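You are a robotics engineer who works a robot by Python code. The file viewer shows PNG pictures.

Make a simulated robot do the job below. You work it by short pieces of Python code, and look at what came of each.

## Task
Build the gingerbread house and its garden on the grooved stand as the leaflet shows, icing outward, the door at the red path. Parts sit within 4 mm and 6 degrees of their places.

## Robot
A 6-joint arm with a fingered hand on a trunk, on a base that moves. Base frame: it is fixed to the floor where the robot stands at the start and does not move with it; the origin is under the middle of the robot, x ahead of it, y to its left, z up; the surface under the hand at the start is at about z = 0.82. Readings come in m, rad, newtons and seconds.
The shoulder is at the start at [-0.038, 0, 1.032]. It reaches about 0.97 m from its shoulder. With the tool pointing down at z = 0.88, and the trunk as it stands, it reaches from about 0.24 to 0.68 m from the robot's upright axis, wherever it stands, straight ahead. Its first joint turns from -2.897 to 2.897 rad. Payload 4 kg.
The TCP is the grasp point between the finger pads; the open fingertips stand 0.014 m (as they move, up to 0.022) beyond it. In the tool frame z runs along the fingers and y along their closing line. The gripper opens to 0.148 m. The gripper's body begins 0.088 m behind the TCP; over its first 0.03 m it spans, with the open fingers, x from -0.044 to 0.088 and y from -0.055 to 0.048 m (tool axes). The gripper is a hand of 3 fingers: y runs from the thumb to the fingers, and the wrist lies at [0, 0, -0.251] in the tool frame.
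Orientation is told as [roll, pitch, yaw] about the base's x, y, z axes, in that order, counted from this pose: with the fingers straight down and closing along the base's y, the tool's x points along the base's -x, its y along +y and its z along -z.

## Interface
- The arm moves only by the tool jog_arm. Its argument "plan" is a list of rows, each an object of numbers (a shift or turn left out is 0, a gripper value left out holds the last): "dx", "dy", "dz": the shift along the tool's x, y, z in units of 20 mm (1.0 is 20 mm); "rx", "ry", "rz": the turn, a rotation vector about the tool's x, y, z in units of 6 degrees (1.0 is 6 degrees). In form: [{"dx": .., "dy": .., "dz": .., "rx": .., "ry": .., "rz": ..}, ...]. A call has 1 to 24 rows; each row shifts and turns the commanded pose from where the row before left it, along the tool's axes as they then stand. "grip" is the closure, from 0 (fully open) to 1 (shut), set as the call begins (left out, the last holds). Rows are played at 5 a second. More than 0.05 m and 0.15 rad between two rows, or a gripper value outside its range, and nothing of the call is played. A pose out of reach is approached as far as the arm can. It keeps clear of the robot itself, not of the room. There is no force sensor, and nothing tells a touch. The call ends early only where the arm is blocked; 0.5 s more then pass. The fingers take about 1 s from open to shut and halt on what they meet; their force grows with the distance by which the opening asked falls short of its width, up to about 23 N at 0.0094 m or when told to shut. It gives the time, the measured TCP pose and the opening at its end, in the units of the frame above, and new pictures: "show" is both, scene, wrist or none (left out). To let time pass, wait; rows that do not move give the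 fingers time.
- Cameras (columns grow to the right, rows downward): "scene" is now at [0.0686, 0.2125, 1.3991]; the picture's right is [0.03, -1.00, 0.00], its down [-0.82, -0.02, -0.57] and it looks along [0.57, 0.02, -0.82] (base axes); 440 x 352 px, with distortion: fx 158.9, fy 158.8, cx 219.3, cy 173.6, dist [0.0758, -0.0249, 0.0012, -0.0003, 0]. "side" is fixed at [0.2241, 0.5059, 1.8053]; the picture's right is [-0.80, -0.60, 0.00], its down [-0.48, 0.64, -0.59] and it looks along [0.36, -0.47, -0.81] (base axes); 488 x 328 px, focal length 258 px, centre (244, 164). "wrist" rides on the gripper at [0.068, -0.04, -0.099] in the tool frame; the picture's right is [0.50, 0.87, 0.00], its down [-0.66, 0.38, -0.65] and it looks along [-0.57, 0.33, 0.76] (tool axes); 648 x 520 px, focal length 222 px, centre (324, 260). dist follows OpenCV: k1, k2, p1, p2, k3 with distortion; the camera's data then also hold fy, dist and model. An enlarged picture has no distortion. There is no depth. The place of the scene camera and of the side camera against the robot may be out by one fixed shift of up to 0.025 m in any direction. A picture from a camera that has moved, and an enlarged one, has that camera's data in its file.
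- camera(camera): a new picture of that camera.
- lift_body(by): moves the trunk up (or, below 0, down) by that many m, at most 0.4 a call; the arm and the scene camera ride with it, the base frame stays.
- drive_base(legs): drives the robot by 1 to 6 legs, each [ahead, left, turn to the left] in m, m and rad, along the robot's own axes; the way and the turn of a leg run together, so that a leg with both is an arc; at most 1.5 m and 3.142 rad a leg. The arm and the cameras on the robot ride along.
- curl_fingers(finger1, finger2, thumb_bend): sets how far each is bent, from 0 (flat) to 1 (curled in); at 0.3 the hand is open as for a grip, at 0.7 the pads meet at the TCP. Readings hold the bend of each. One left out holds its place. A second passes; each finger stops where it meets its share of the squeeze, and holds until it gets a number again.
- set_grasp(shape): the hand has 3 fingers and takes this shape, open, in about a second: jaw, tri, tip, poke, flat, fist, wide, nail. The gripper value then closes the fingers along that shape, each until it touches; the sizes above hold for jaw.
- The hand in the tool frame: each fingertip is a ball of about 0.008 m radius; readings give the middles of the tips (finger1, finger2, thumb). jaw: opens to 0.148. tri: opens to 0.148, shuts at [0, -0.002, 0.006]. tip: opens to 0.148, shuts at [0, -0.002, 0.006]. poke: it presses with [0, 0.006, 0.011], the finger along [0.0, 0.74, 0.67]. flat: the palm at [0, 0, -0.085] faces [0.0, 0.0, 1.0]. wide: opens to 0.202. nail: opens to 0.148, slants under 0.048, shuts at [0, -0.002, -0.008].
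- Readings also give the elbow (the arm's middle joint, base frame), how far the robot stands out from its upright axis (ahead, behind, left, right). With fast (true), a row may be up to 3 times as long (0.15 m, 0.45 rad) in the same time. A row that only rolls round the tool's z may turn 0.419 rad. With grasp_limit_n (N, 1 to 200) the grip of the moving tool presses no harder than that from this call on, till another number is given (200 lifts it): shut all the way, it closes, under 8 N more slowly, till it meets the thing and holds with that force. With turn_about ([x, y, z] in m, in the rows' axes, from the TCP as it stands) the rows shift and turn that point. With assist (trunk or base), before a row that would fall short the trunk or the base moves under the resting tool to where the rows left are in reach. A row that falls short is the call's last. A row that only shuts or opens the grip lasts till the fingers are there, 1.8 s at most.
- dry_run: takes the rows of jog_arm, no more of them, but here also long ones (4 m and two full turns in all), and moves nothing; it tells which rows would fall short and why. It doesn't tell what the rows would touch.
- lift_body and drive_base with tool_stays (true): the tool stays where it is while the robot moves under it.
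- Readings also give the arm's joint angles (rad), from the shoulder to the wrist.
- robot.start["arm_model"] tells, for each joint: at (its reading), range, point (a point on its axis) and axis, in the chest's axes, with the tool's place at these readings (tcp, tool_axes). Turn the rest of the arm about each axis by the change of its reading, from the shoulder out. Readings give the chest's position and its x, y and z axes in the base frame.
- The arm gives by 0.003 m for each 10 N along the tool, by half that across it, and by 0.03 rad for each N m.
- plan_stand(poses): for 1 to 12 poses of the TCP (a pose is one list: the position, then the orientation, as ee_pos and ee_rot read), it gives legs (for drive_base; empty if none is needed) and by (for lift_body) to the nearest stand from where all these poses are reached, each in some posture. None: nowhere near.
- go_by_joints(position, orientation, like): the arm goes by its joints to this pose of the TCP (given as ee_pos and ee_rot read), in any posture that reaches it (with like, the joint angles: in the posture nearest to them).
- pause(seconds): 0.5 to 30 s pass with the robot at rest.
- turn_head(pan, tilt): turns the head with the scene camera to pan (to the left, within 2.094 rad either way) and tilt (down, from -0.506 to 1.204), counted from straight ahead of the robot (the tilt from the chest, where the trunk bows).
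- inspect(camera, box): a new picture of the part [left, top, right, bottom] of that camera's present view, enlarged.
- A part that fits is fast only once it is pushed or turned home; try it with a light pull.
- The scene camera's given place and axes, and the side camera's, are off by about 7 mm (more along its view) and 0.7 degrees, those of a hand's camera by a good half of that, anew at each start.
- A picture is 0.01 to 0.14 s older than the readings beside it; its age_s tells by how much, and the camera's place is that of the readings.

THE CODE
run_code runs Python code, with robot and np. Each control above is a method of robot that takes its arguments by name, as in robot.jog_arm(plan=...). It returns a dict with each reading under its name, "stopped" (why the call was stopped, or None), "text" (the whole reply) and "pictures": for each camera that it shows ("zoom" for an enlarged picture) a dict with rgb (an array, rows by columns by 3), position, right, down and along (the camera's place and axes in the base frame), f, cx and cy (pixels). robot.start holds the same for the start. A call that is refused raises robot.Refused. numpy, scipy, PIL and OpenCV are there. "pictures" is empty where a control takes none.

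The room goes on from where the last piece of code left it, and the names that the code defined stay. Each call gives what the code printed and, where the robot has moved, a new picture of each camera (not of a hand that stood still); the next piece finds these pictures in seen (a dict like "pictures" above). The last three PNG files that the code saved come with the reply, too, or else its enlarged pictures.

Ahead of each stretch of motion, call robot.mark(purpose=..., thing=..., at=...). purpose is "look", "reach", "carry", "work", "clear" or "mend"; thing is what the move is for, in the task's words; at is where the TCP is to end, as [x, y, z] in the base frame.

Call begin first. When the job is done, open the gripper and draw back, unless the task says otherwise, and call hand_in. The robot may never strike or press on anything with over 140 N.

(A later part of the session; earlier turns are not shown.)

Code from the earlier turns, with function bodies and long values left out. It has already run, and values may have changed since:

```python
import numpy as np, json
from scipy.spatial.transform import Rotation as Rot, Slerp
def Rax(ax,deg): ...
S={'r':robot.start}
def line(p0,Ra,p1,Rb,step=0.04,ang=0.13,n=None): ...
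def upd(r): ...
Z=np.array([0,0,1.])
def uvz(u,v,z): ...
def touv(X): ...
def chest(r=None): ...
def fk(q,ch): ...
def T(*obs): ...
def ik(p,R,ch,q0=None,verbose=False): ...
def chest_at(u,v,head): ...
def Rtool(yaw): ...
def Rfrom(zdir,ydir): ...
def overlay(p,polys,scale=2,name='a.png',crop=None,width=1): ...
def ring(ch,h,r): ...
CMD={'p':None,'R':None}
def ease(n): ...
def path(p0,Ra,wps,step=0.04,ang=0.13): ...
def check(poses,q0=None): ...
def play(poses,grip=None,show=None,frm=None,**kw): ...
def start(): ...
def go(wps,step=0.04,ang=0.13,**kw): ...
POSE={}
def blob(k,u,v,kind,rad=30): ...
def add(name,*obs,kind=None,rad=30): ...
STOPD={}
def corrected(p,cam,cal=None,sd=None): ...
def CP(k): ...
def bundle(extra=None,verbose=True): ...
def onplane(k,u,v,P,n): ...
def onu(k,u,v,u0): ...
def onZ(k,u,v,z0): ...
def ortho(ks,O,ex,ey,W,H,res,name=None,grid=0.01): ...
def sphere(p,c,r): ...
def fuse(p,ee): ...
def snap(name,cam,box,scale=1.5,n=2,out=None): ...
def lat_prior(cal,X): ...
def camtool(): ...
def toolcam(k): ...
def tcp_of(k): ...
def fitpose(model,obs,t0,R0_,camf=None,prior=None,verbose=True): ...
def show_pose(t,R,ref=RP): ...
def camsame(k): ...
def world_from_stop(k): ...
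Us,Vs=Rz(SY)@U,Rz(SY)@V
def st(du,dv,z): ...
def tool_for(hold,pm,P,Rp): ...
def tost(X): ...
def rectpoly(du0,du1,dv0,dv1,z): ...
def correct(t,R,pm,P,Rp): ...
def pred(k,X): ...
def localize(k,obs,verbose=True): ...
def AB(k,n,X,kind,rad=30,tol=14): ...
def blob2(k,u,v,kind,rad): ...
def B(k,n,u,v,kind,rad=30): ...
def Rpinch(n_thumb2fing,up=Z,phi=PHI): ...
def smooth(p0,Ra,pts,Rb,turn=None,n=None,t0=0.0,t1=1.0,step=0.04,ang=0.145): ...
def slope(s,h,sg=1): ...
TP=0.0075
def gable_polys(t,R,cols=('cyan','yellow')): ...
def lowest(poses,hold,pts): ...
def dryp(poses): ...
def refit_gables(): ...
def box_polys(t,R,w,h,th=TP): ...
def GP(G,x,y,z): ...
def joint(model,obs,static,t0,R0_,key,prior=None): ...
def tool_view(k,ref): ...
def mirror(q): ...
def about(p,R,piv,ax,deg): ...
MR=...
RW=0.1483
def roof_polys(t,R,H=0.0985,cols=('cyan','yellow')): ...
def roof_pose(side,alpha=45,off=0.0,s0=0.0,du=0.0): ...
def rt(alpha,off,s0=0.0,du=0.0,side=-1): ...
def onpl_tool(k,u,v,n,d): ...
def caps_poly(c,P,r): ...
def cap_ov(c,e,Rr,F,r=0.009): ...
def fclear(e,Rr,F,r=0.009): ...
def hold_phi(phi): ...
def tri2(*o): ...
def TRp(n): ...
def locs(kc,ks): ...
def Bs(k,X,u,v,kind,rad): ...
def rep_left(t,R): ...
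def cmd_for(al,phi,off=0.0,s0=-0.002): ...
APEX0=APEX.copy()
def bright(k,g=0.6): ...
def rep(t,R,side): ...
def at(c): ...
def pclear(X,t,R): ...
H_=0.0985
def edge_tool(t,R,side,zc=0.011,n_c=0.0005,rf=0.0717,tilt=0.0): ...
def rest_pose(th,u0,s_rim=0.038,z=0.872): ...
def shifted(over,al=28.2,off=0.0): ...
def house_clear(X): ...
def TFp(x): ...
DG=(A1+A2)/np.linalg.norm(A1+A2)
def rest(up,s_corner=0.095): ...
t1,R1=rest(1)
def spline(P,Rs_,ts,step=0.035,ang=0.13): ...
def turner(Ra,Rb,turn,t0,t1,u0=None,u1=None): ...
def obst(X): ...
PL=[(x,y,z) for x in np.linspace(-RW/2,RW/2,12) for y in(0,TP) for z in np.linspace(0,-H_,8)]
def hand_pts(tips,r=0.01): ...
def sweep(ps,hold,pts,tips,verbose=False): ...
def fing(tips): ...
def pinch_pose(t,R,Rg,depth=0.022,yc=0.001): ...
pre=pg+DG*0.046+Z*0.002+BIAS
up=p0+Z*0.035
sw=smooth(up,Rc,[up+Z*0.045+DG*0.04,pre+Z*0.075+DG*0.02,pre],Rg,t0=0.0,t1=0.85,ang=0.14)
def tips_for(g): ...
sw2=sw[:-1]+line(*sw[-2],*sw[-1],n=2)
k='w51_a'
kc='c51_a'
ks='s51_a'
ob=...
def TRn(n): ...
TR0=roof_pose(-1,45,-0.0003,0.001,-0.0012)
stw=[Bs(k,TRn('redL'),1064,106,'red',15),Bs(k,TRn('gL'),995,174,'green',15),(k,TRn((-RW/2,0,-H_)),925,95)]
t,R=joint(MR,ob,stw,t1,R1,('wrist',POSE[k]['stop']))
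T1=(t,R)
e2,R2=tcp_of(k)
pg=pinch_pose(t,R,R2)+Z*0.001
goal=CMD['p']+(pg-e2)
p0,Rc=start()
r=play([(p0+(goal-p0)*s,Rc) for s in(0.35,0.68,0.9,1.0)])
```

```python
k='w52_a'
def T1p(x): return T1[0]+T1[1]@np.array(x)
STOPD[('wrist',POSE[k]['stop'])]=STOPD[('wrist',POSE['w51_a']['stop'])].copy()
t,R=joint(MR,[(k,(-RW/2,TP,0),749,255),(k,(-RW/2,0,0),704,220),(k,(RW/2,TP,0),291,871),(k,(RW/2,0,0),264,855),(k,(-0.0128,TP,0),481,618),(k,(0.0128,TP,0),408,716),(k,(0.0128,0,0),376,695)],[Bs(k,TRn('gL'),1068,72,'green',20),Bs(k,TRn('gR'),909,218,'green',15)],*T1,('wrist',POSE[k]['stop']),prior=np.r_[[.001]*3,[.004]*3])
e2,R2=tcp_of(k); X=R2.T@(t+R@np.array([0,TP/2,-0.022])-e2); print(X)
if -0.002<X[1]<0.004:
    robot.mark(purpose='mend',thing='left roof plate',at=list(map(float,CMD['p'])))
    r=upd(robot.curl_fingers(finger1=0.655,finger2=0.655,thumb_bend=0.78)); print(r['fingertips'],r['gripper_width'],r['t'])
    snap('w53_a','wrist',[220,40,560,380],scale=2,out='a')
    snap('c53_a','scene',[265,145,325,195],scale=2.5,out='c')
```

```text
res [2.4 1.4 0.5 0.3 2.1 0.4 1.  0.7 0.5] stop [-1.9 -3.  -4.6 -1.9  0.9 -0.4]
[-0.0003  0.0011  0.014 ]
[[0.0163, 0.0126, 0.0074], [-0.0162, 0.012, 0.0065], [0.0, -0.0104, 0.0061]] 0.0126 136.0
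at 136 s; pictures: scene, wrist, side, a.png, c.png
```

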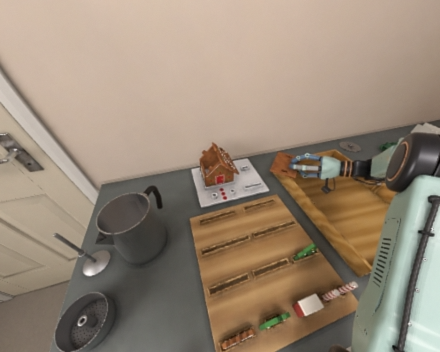

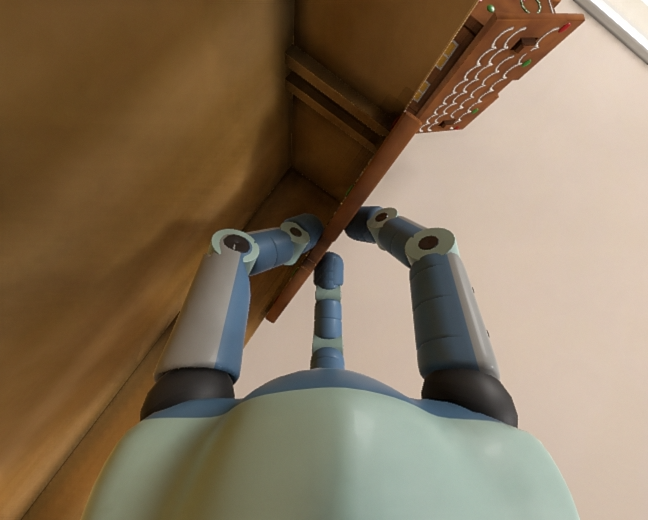

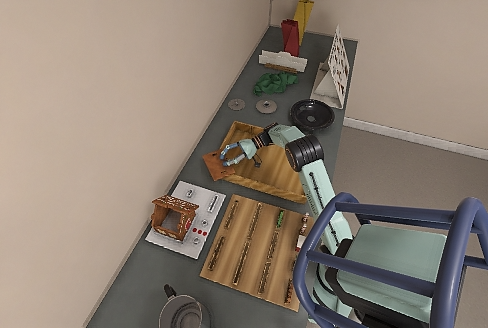

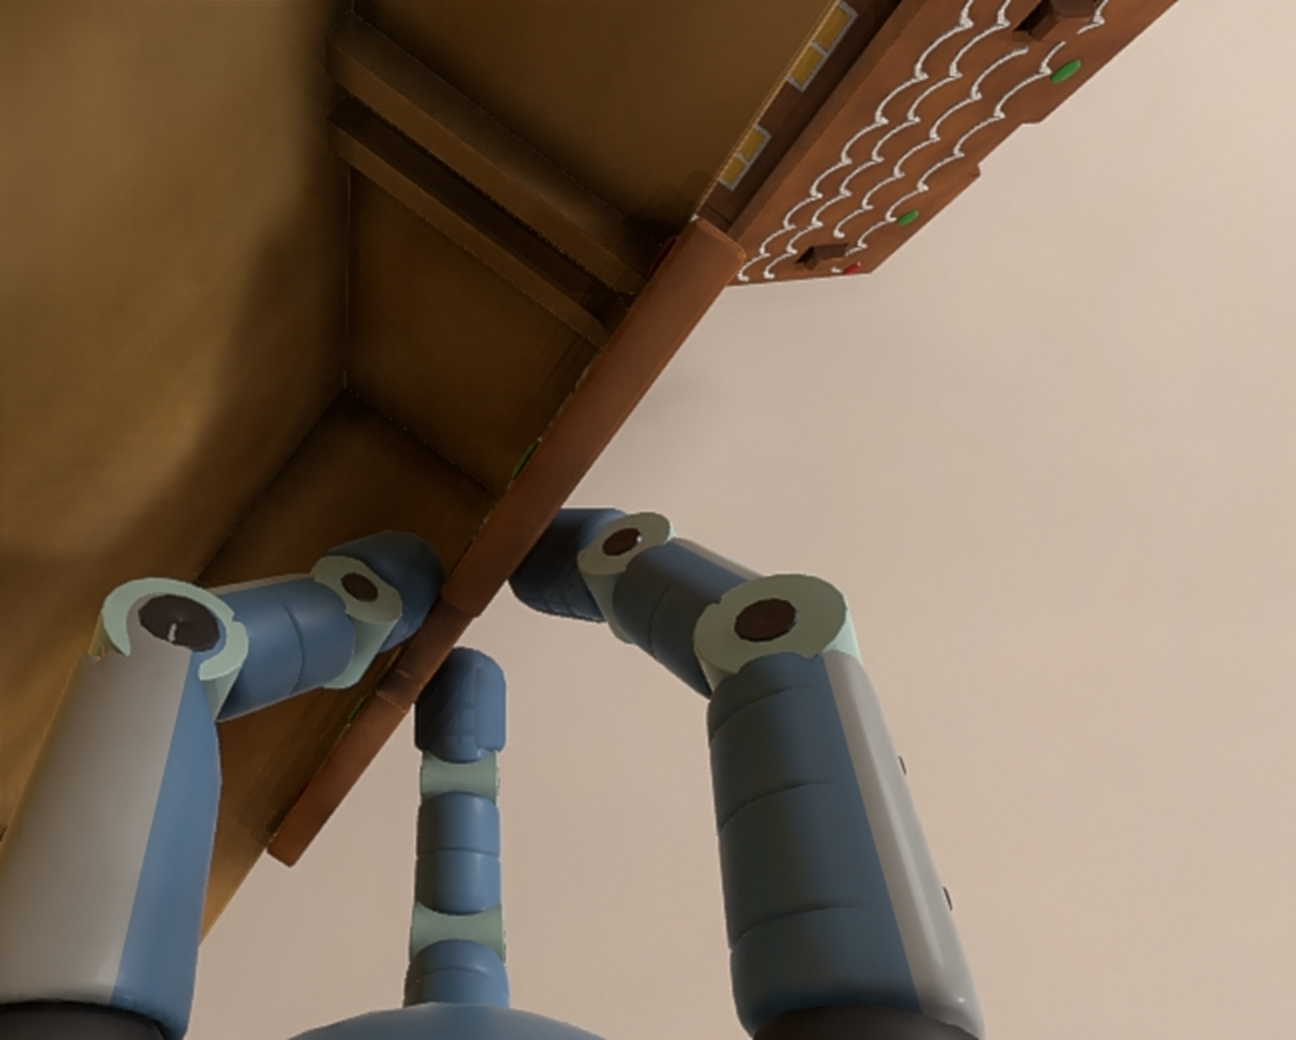

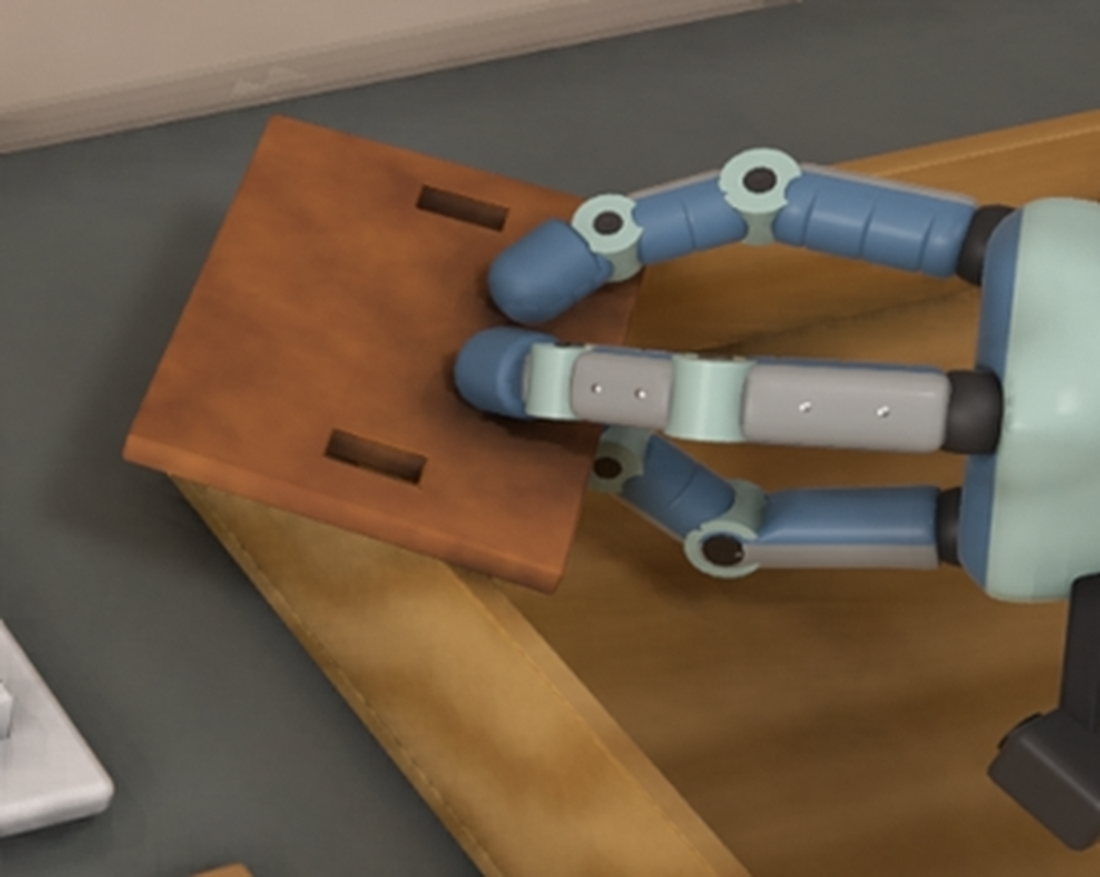

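```python
p0,Rc=start(); Ra=Rpinch(Z,DG,-6)
top=p0+Z*0.098+DG*0.012
lift=[(p0+Z*0.005,Rpinch(Z,DG,-16)),(p0+Z*0.016,Rpinch(Z,DG,-12)),(p0+Z*0.04+DG*0.003,Rpinch(Z,DG,-8)),(p0+Z*0.07+DG*0.008,Ra),(top,Ra)]
roll=[(top,Ra@Rax([0,0,1],a)) for a in(10,27,45,63,81,99,117,135,153,170,180)]
Rb=roll[-1][1]; hov=p0+Z*0.045
ps=lift+roll+[(top*0.5+hov*0.5,Rb),(hov,Rb)]
print(check(ps))
for phi in(-18,4):
    Q=Rpinch(Z,DG,phi); h=(Q.T@(t1-pinch_pose(t1,R1,Q)),Q.T@R1); print(phi,sweep(ps[3:],h,PL,S['r']['fingertips']))
print(dryp(ps))
```

```text
{'err': 0.0, 'qmin': array([ 0.91,  0.59,  0.  ,  1.49,  1.43,  1.58, -2.35]), 'qmax': array([0.97, 0.67, 0.  , 1.52, 1.54, 1.74, 0.91]), 'qend': array([0.93, 0.66, 0.  , 1.52, 1.54, 1.71, 0.8 ])}
-18 {'house': 134, 'pitcher': 435, 'low': 77, 'tray': 20, 'wall': 85}
4 {'house': 131, 'pitcher': 432, 'low': 77, 'tray': 27, 'wall': 81}
every row is in reach
at 136 s; pictures: scene, wrist, side
```

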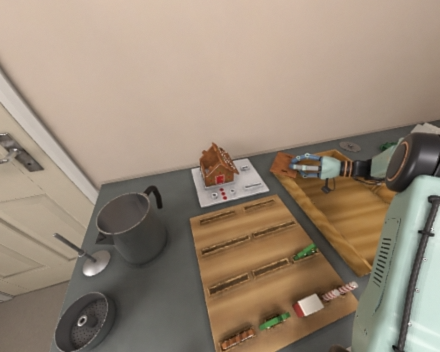

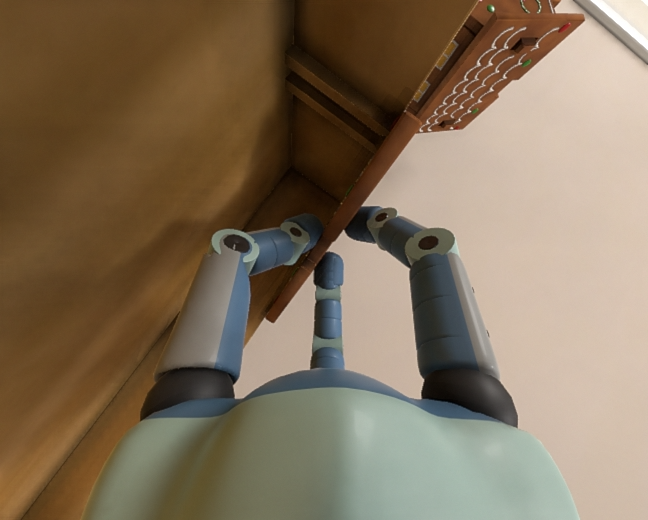

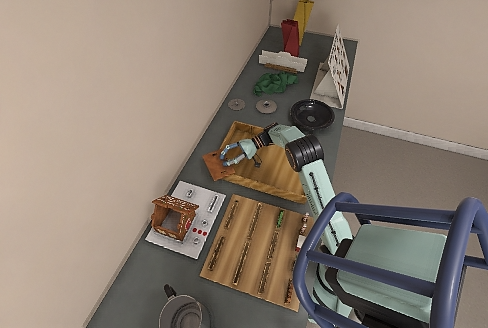

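```python
robot.mark(purpose='mend',thing='left roof plate',at=list(map(float,hov)))
r=play(ps); print(r['fingertips'])
snap('w54_a','wrist',[220,40,560,380],scale=2,out='a')
snap('c54_a','scene',[262,132,332,195],scale=2.5,out='c')
snap('s54_a','side',[195,125,265,185],scale=2.5,out='b')
```

```text
t 140.1 uvz [ 0.671  -0.2218  0.9313] err mm [ 0.3 -0.2  0.7] deg [-0.    0.17 -0.25] w 0.0084 q [0.93, 0.66, 0.0, 1.522, 1.545, 1.707, 0.806] stopped None
{"joints allow a turn about the tool's z of": [2.094, -3.665]}
[[0.0148, 0.0078, 0.0067], [-0.0142, 0.0126, 0.006], [0.0005, -0.0086, 0.0061]]
at 140 s; pictures: scene, wrist, side, a.png, c.png, b.png
```

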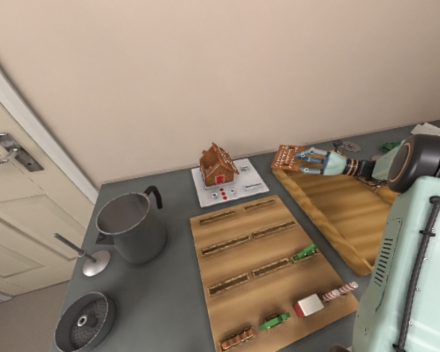

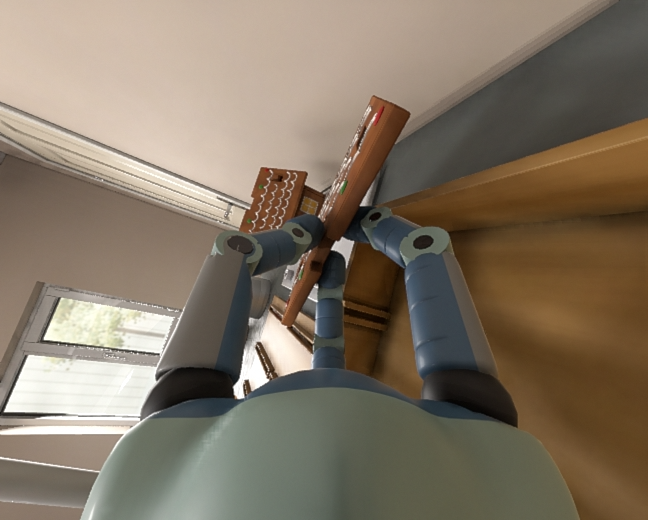

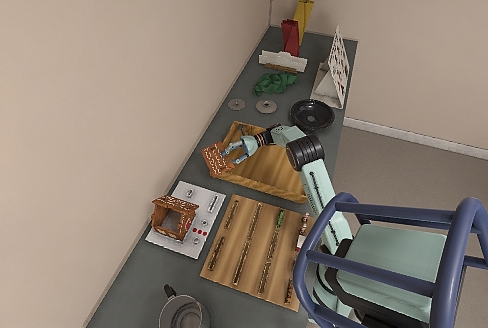

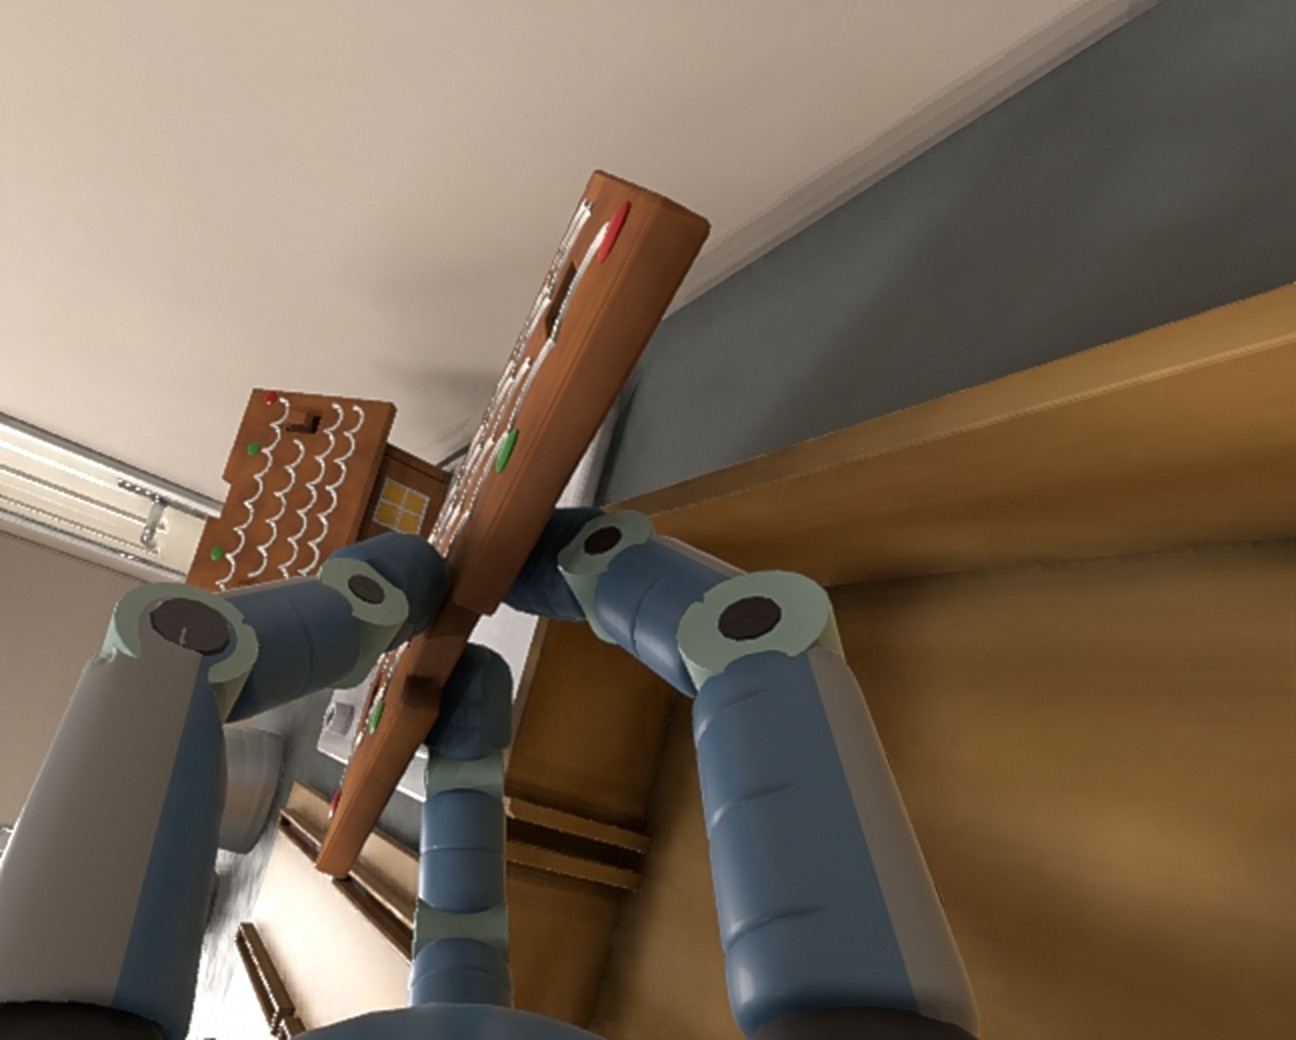

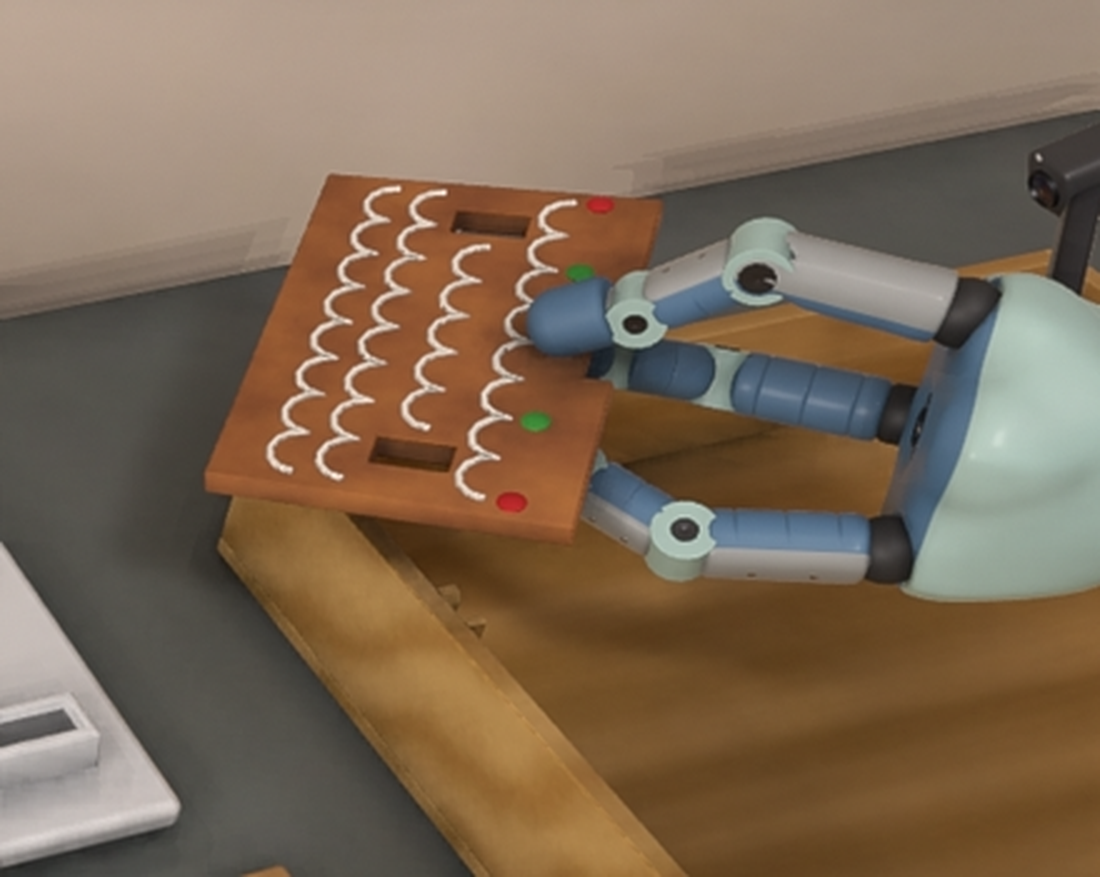

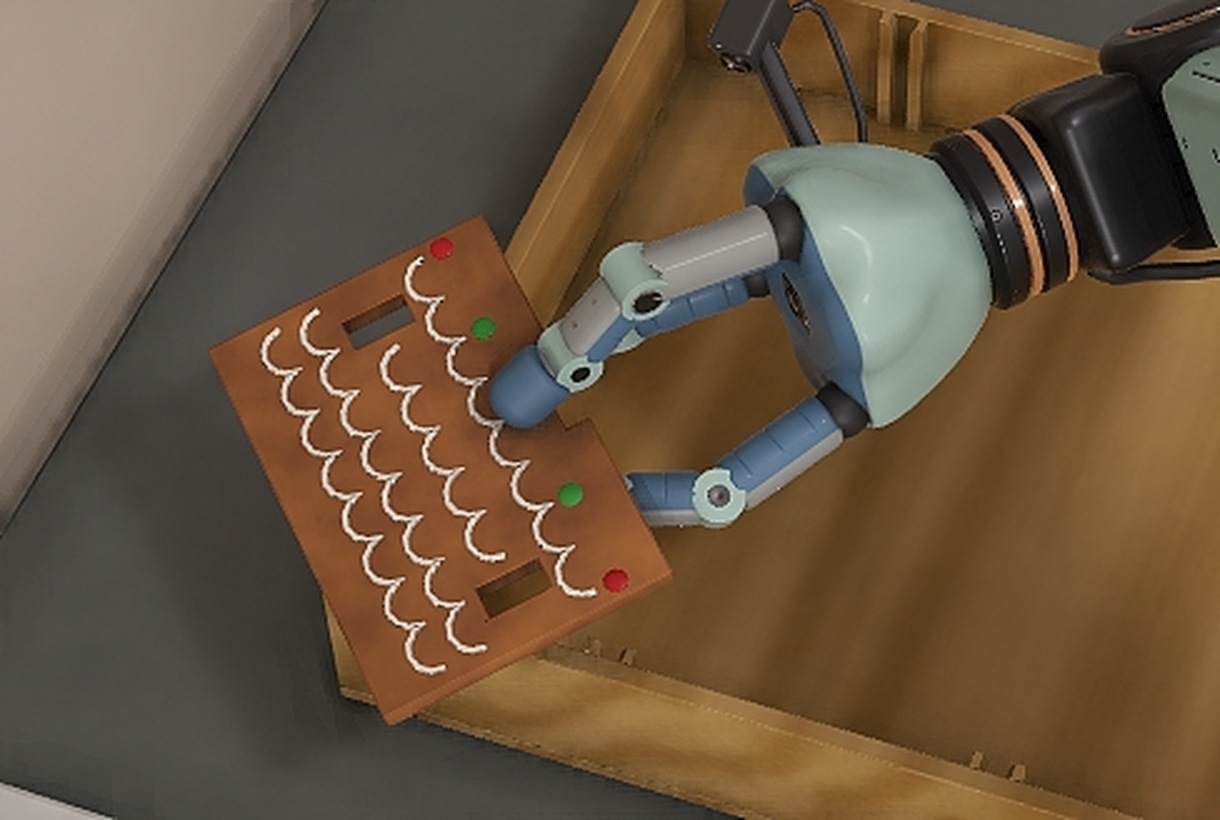

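```python
k='w54_a'; kc='c54_a'; ks='s54_a'; t2,R2t=rest(-1)
ob=[B(kc,'redL',600,205,'red',20),B(kc,'gL',580,272,'green',20),B(kc,'gR',535,421,'green',20),B(kc,'redR',511,502,'red',20),(kc,(-RW/2,0,-H_),330,174),(kc,(RW/2,TP,-H_),205,491),(kc,(RW/2,TP,0),571,544),(kc,(-RW/2,0,0),661,201),
 B(ks,'redL',441,248,'red',20),B(ks,'gL',483,328,'green',20),B(ks,'gR',570,494,'green',20),B(ks,'redR',615,580,'red',20),(ks,(-RW/2,0,-H_),209,351),(ks,(RW/2,TP,-H_),388,726),(ks,(-RW/2,0,0),483,214),
 B(k,'gL',507,451,'green',30),B(k,'gR',376,717,'green',20),(k,(-RW/2,TP,0),712,223),(k,(-RW/2,0,-H_),596,170),(k,(RW/2,TP,0),346,879),(k,(RW/2,0,0),315,866),(k,(-0.0128,TP,0),492,615)]
stw=[Bs(k,TRn('redR'),271,398,'red',12),Bs(k,TRn('gR'),253,449,'green',12),Bs(k,TRn('gL'),216,553,'green',12),(k,TRn((RW/2,0,-H_)),391,402)]
t,R=joint(MR,ob,stw,t2+Z*0.045,R2t,('wrist',POSE[k]['stop'])); show_pose(t,R,R2t); print(touv(t2))
e2,R2=tcp_of(k); HOLD=(R2.T@(t-e2),R2.T@R); print(HOLD)
for ex in(0,8,14):
    pf,Rf=tool_for(HOLD,(0,0,0),t2,R2t)
    piv=t2+R2t@np.array([0,TP/2,-0.022]); pf,Rf=about(pf,Rf,piv,np.cross(DG,Z),ex)
    print(ex,touv(pf),touv(Rf[:,2]),'wrist',touv(pf-Rf[:,2]*0.251),check([(pf,Rf)])['qend'])
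    Hp=hand_pts(S['r']['fingertips']); X=pf+Hp@Rf.T; print('  lowest hand point over the floor',X[:,2].min()-0.8215,obst(X)['tray'])
```

```text
blob far c54_a gL 582 288
res [0.5 0.7 0.5 0.6 0.3 1.4 1.2 0.7 0.1 0.3 0.4 0.2 1.3 1.9 1.6 0.1 1.1 0.7 1.2 1.6 1.5 0.2 0.7 0.8 1.  0.6] stop [-2.5 -5.1 -4.4 -5.2  0.5  0.5]
uvz [ 0.6629 -0.2294  0.932 ] rot about u,v,z [-13.91   4.06   0.14]
[ 0.6603 -0.2319  0.881 ]
(array([-0.0006, -0.006 , -0.0048]), array([[-0.9922,  0.1247, -0.0071],
       [ 0.1247,  0.9863, -0.1079],
       [-0.0065, -0.1079, -0.9941]]))
0 [ 0.6641 -0.228   0.8756] [0.7186 0.687  0.1079] wrist [ 0.4837 -0.4005  0.8485] [0.91 0.86 0.   1.5  1.67 1.86 0.78]
  lowest hand point over the floor -0.02255107873324702 0.025298617346755377
8 [ 0.6641 -0.2281  0.8779] [ 0.7225  0.6907 -0.0315] wrist [ 0.4827 -0.4015  0.8858] [0.92 0.79 0.   1.52 1.58 1.75 0.81]
  lowest hand point over the floor 0.009318876043297286 0.026327844064503336
14 [ 0.6642 -0.228   0.8796] [ 0.7162  0.6846 -0.1358] wrist [ 0.4844 -0.3998  0.9137] [0.93 0.74 0.   1.53 1.52 1.68 0.85]
  lowest hand point over the floor 0.020882003502366908 0.027066310204605662
at 140 s; pictures: none, as the robot has not moved
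```

```python
dRc=CMD['R']@R2.T; dpc=CMD['p']-e2
pf,Rf=tool_for(HOLD,(0,0,0),t2,R2t); pf,Rf=about(pf,Rf,piv,np.cross(DG,Z),16.5); pf=pf+dpc+Z*0.001; Rf=dRc@Rf
p0,Rc=start(); mid=pf+Z*0.028
ps=line(p0,Rc,mid,Rf,n=2)+[(pf+Z*h,Rf) for h in(0.018,0.010,0.004,0.0)]
robot.mark(purpose='mend',thing='left roof plate',at=list(map(float,pf)))
r=play(ps); print(r['fingertips'])
snap('w55_a','wrist',[220,40,560,380],scale=2,out='a')
snap('c55_a','scene',[265,145,325,195],scale=2.5,out='c')
snap('s55_a','side',[200,135,260,185],scale=2.5,out='b')
```

```text
t 141.8 uvz [ 0.6678 -0.2248  0.8862] err mm [-0.8 -2.3 -0.1] deg [0.19 0.11 0.02] w 0.0082 q [0.923, 0.707, 0.0, 1.524, 1.496, 1.651, 0.881] stopped None
{"joints allow a turn about the tool's z of": [2.094, -3.84]}
[[0.0152, 0.0089, 0.0069], [-0.0136, 0.0138, 0.0069], [-0.001, -0.0077, 0.0057]]
at 142 s; pictures: scene, wrist, side, a.png, c.png, b.png
```

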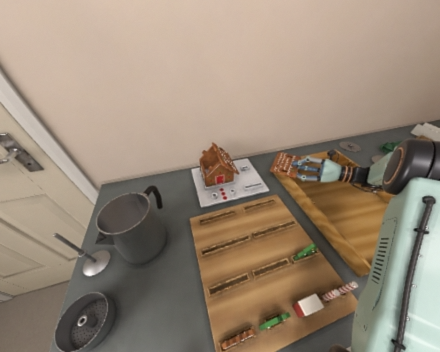

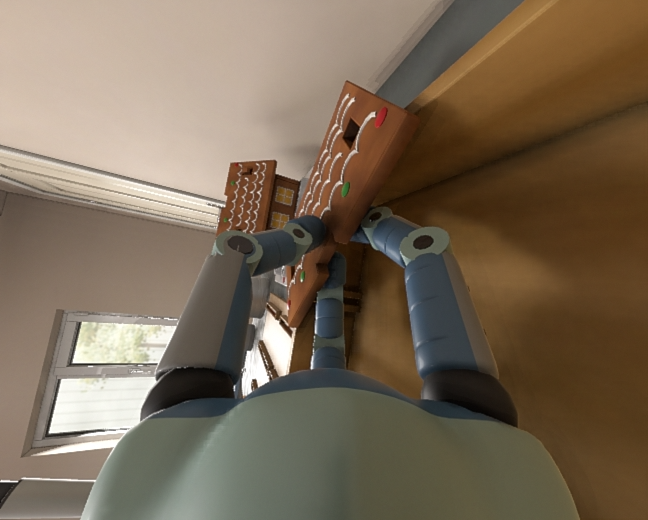

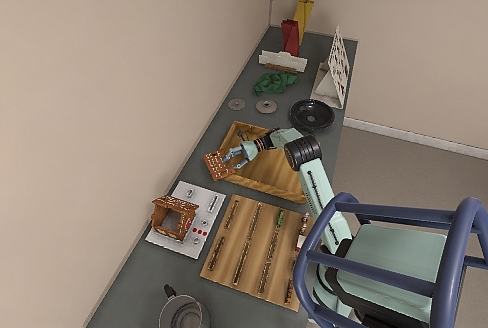

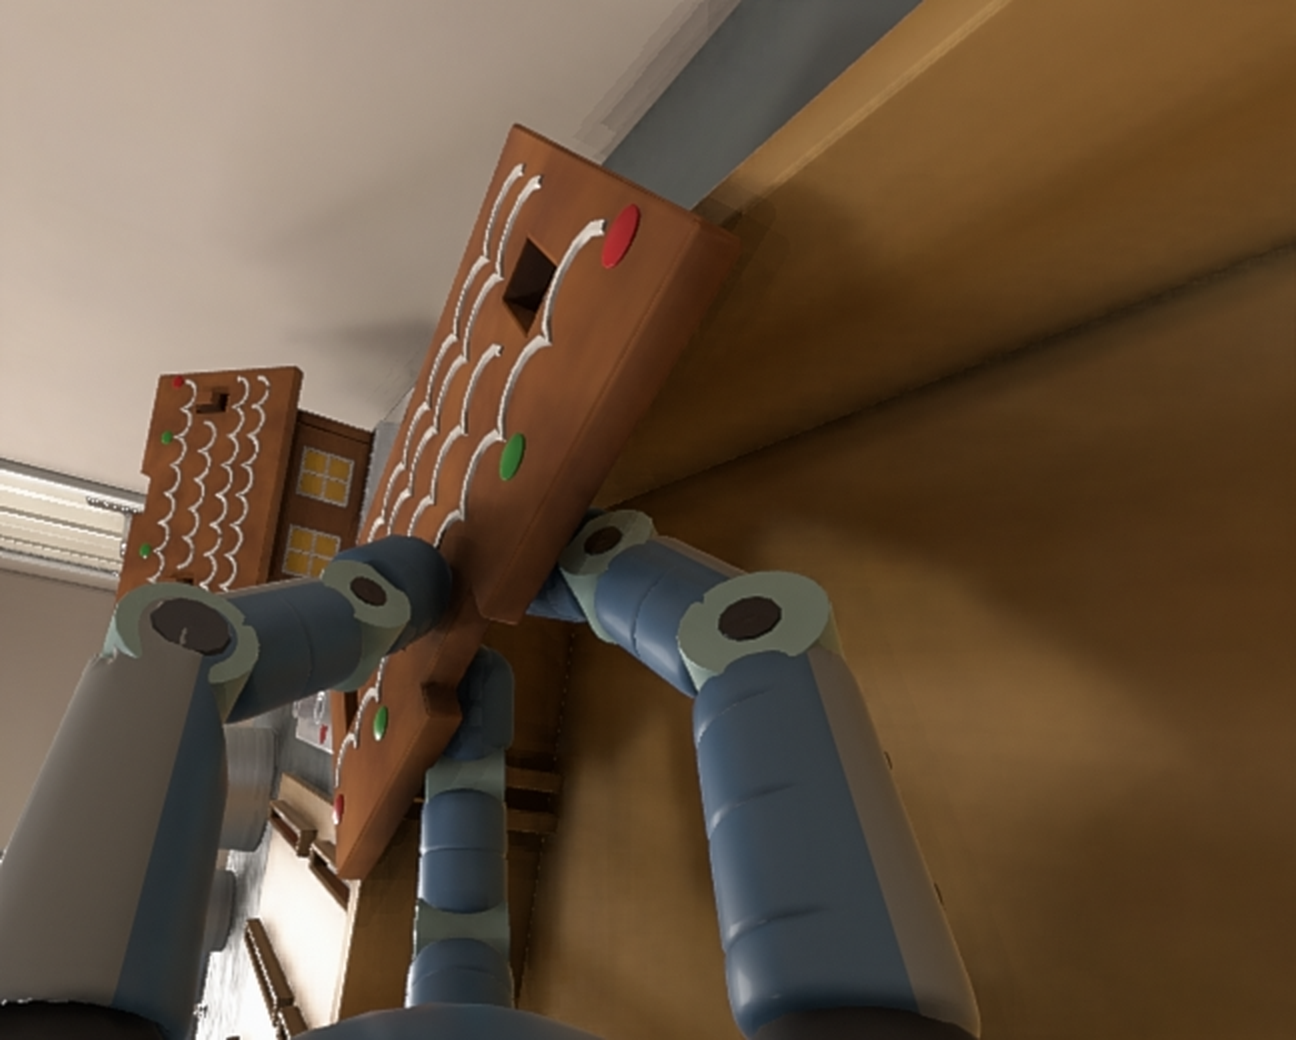

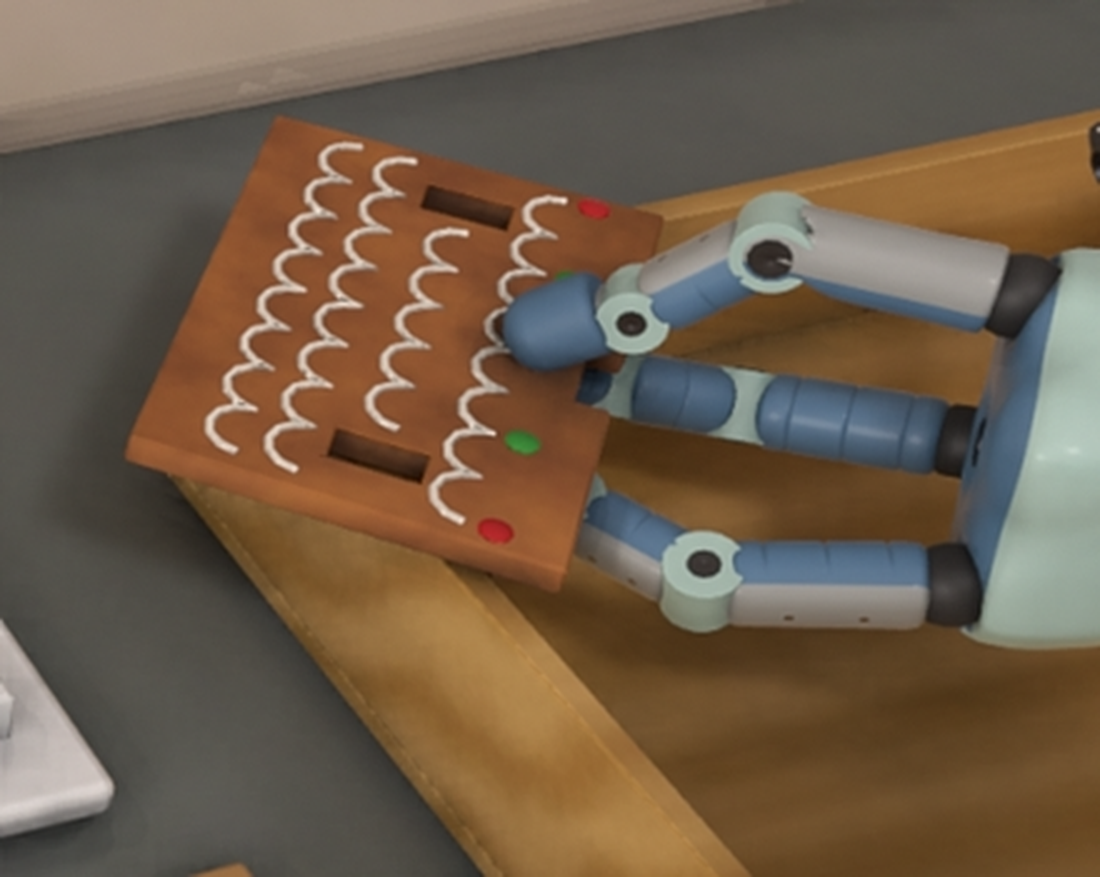

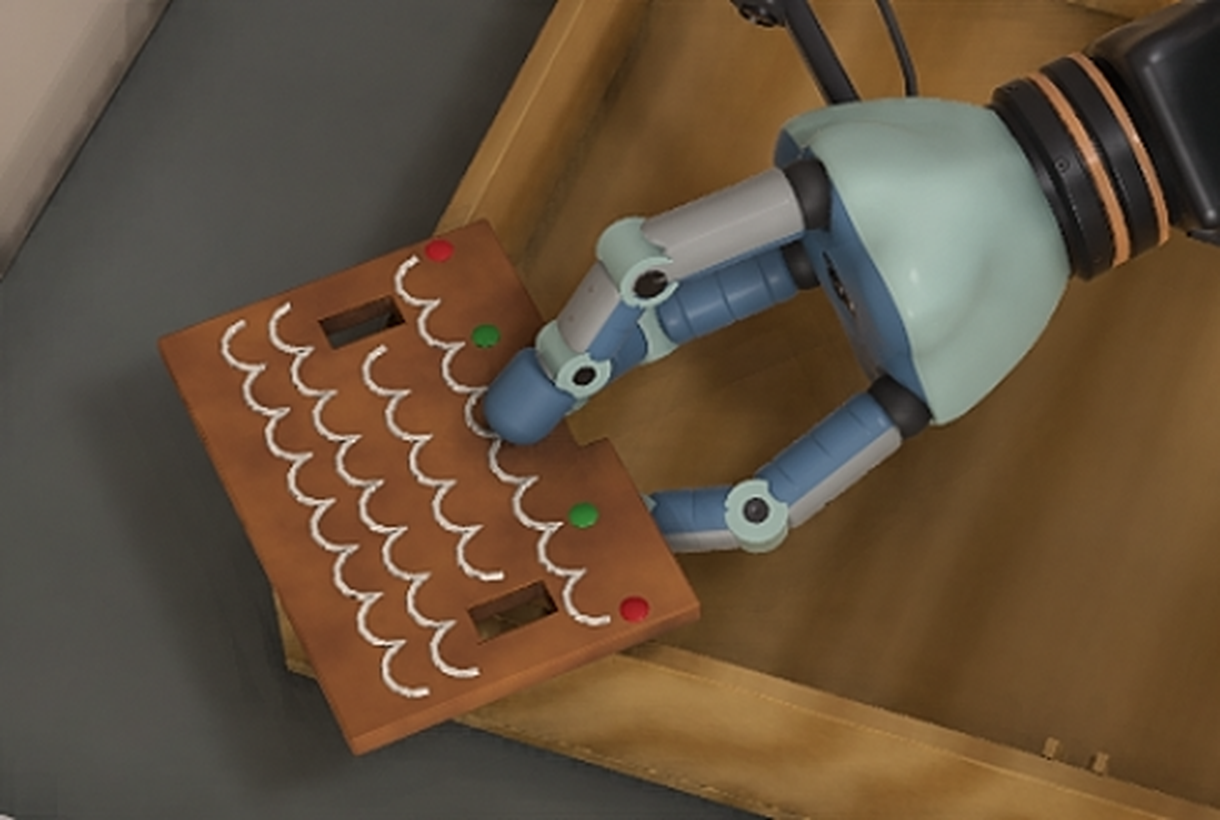

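```python
T2=(T1[0]+Z*TP+uvz(0,0,-0.0006),np.c_[-T1[1][:,0],-T1[1][:,1],T1[1][:,2]])
RE2=Rfrom(-Z,-T2[1][:,2]); pE2=T2[0]+RE2@np.array([0,0.072,-0.010]); print(touv(pE2))
p0,Rc=start(); back=[(p0-Z*0.0005,Rc),(p0-Z*0.002+DG*0.003,Rc),(p0-Z*0.003+DG*0.02,Rc),(p0-Z*0.001+DG*0.046,Rc)]
pa=p0+DG*0.06+Z*0.03; back.append((pa,Rc))
hov=pE2+Z*0.03+uvz(-0.001,0.001,0.001)
ch=chest(); qa=check(back)['qend'].astype(float); qa,_=ik(pa,Rc,ch,qa); qb,eb=ik(hov,RE2,ch,np.array([0.42,0.5,0,1.05,0.05,1.38,-1.2])); print(qa.round(2),qb.round(2),eb)
def jori(qa,qb,Ra,Rb,t0=0,t1=1):
    Ea=Ra@fk(qa,ch)[1].T; Eb=Rb@fk(qb,ch)[1].T; wa=Rot.from_matrix(Ea).as_rotvec(); wb=Rot.from_matrix(Eb).as_rotvec()
    def f(s):
        s=np.clip((s-t0)/(t1-t0),0,1); return Rot.from_rotvec(wa*(1-s)+wb*s).as_matrix()@fk(qa+(qb-qa)*s,ch)[1]
    return f
sw=spline([pa,pa+Z*0.05-DG*0.005,hov+DG*0.04+Z*0.05,hov+Z*0.022,hov],jori(qa,qb,Rc,RE2,0.0,0.9),None,step=0.03,ang=0.147)
print(len(sw),check(sw,qa))
for g in(0.65,0.0):
    Hp=hand_pts(tips_for(g))
    print(g,[round(1000*pclear(p+Hp@Rr.T,*T2).min()) for p,Rr in sw],[round(1000*((p+Hp@Rr.T)[:,2].min()-0.8215)) for p,Rr in sw],sweep(sw,None,None,tips_for(g)))
```

```text
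[ 0.7118 -0.1824  0.8915]
[1.03 0.7  0.   1.48 1.44 1.74 0.92] [ 0.44  0.5   0.    1.03  0.1   1.41 -1.23] 5.352612970198616e-09
24 {'err': 0.0, 'qmin': array([ 0.44,  0.5 ,  0.  ,  0.63,  0.1 ,  1.41, -1.23]), 'qmax': array([1.03, 0.73, 0.  , 1.41, 1.37, 1.94, 0.86]), 'qend': array([ 0.44,  0.5 ,  0.  ,  1.03,  0.1 ,  1.41, -1.23])}
0.65 [35, 42, 50, 55, 60, 63, 65, 65, 64, 62, 60, 59, 57, 57, 57, 56, 56, 55, 53, 51, 48, 44, 39, 17] [71, 78, 84, 89, 95, 101, 106, 110, 112, 114, 115, 116, 117, 117, 117, 117, 116, 115, 113, 111, 108, 104, 100, 78] {'house': 143, 'pitcher': 445, 'low': 79, 'tray': 26, 'wall': 94}
0.0 [31, 31, 36, 46, 57, 68, 74, 74, 71, 66, 60, 53, 45, 38, 35, 37, 40, 42, 43, 44, 44, 42, 41, 22] [49, 53, 56, 59, 62, 66, 70, 74, 77, 79, 82, 85, 88, 91, 94, 97, 100, 102, 103, 104, 104, 102, 99, 78] {'house': 115, 'pitcher': 418, 'low': 57, 'tray': 24, 'wall': 69}
at 142 s; pictures: none, as the robot has not moved
```

```python
robot.mark(purpose='mend',thing='left roof plate',at=list(map(float,hov)))
r=play(back,grip=0.65)
r=play(sw,grip=0.0); print(r['fingertips'])
snap('w56_a','wrist',[60,0,620,440],scale=2,out='a')
snap('c56_a','scene',[258,140,313,190],scale=2.5,out='c')
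snap('s56_a','side',[195,140,255,190],scale=2.5,out='b')
```

```text
t 144.1 uvz [ 0.6266 -0.2666  0.9164] err mm [ 1.1 -2.3  0.1] deg [ 0.16  0.31 -0.13] w 0.0526 q [1.033, 0.698, 0.0, 1.473, 1.435, 1.744, 0.93] stopped None
{"joints allow a turn about the tool's z of": [2.094, -3.84]}
t 149.3 uvz [ 0.7117 -0.1826  0.9219] err mm [ 1.  -1.2 -0.6] deg [-0.03  0.53 -0.23] w 0.1469 q [0.443, 0.511, 0.0, 1.007, 0.093, 1.428, -1.22] stopped None
{"joints allow a turn about the tool's z of": [4.189, -1.745]}
[[0.0712, 0.041, 0.006], [-0.0701, 0.0408, 0.006], [0.0002, -0.082, 0.0058]]
at 149 s; pictures: scene, wrist, side, a.png, c.png, b.png
```

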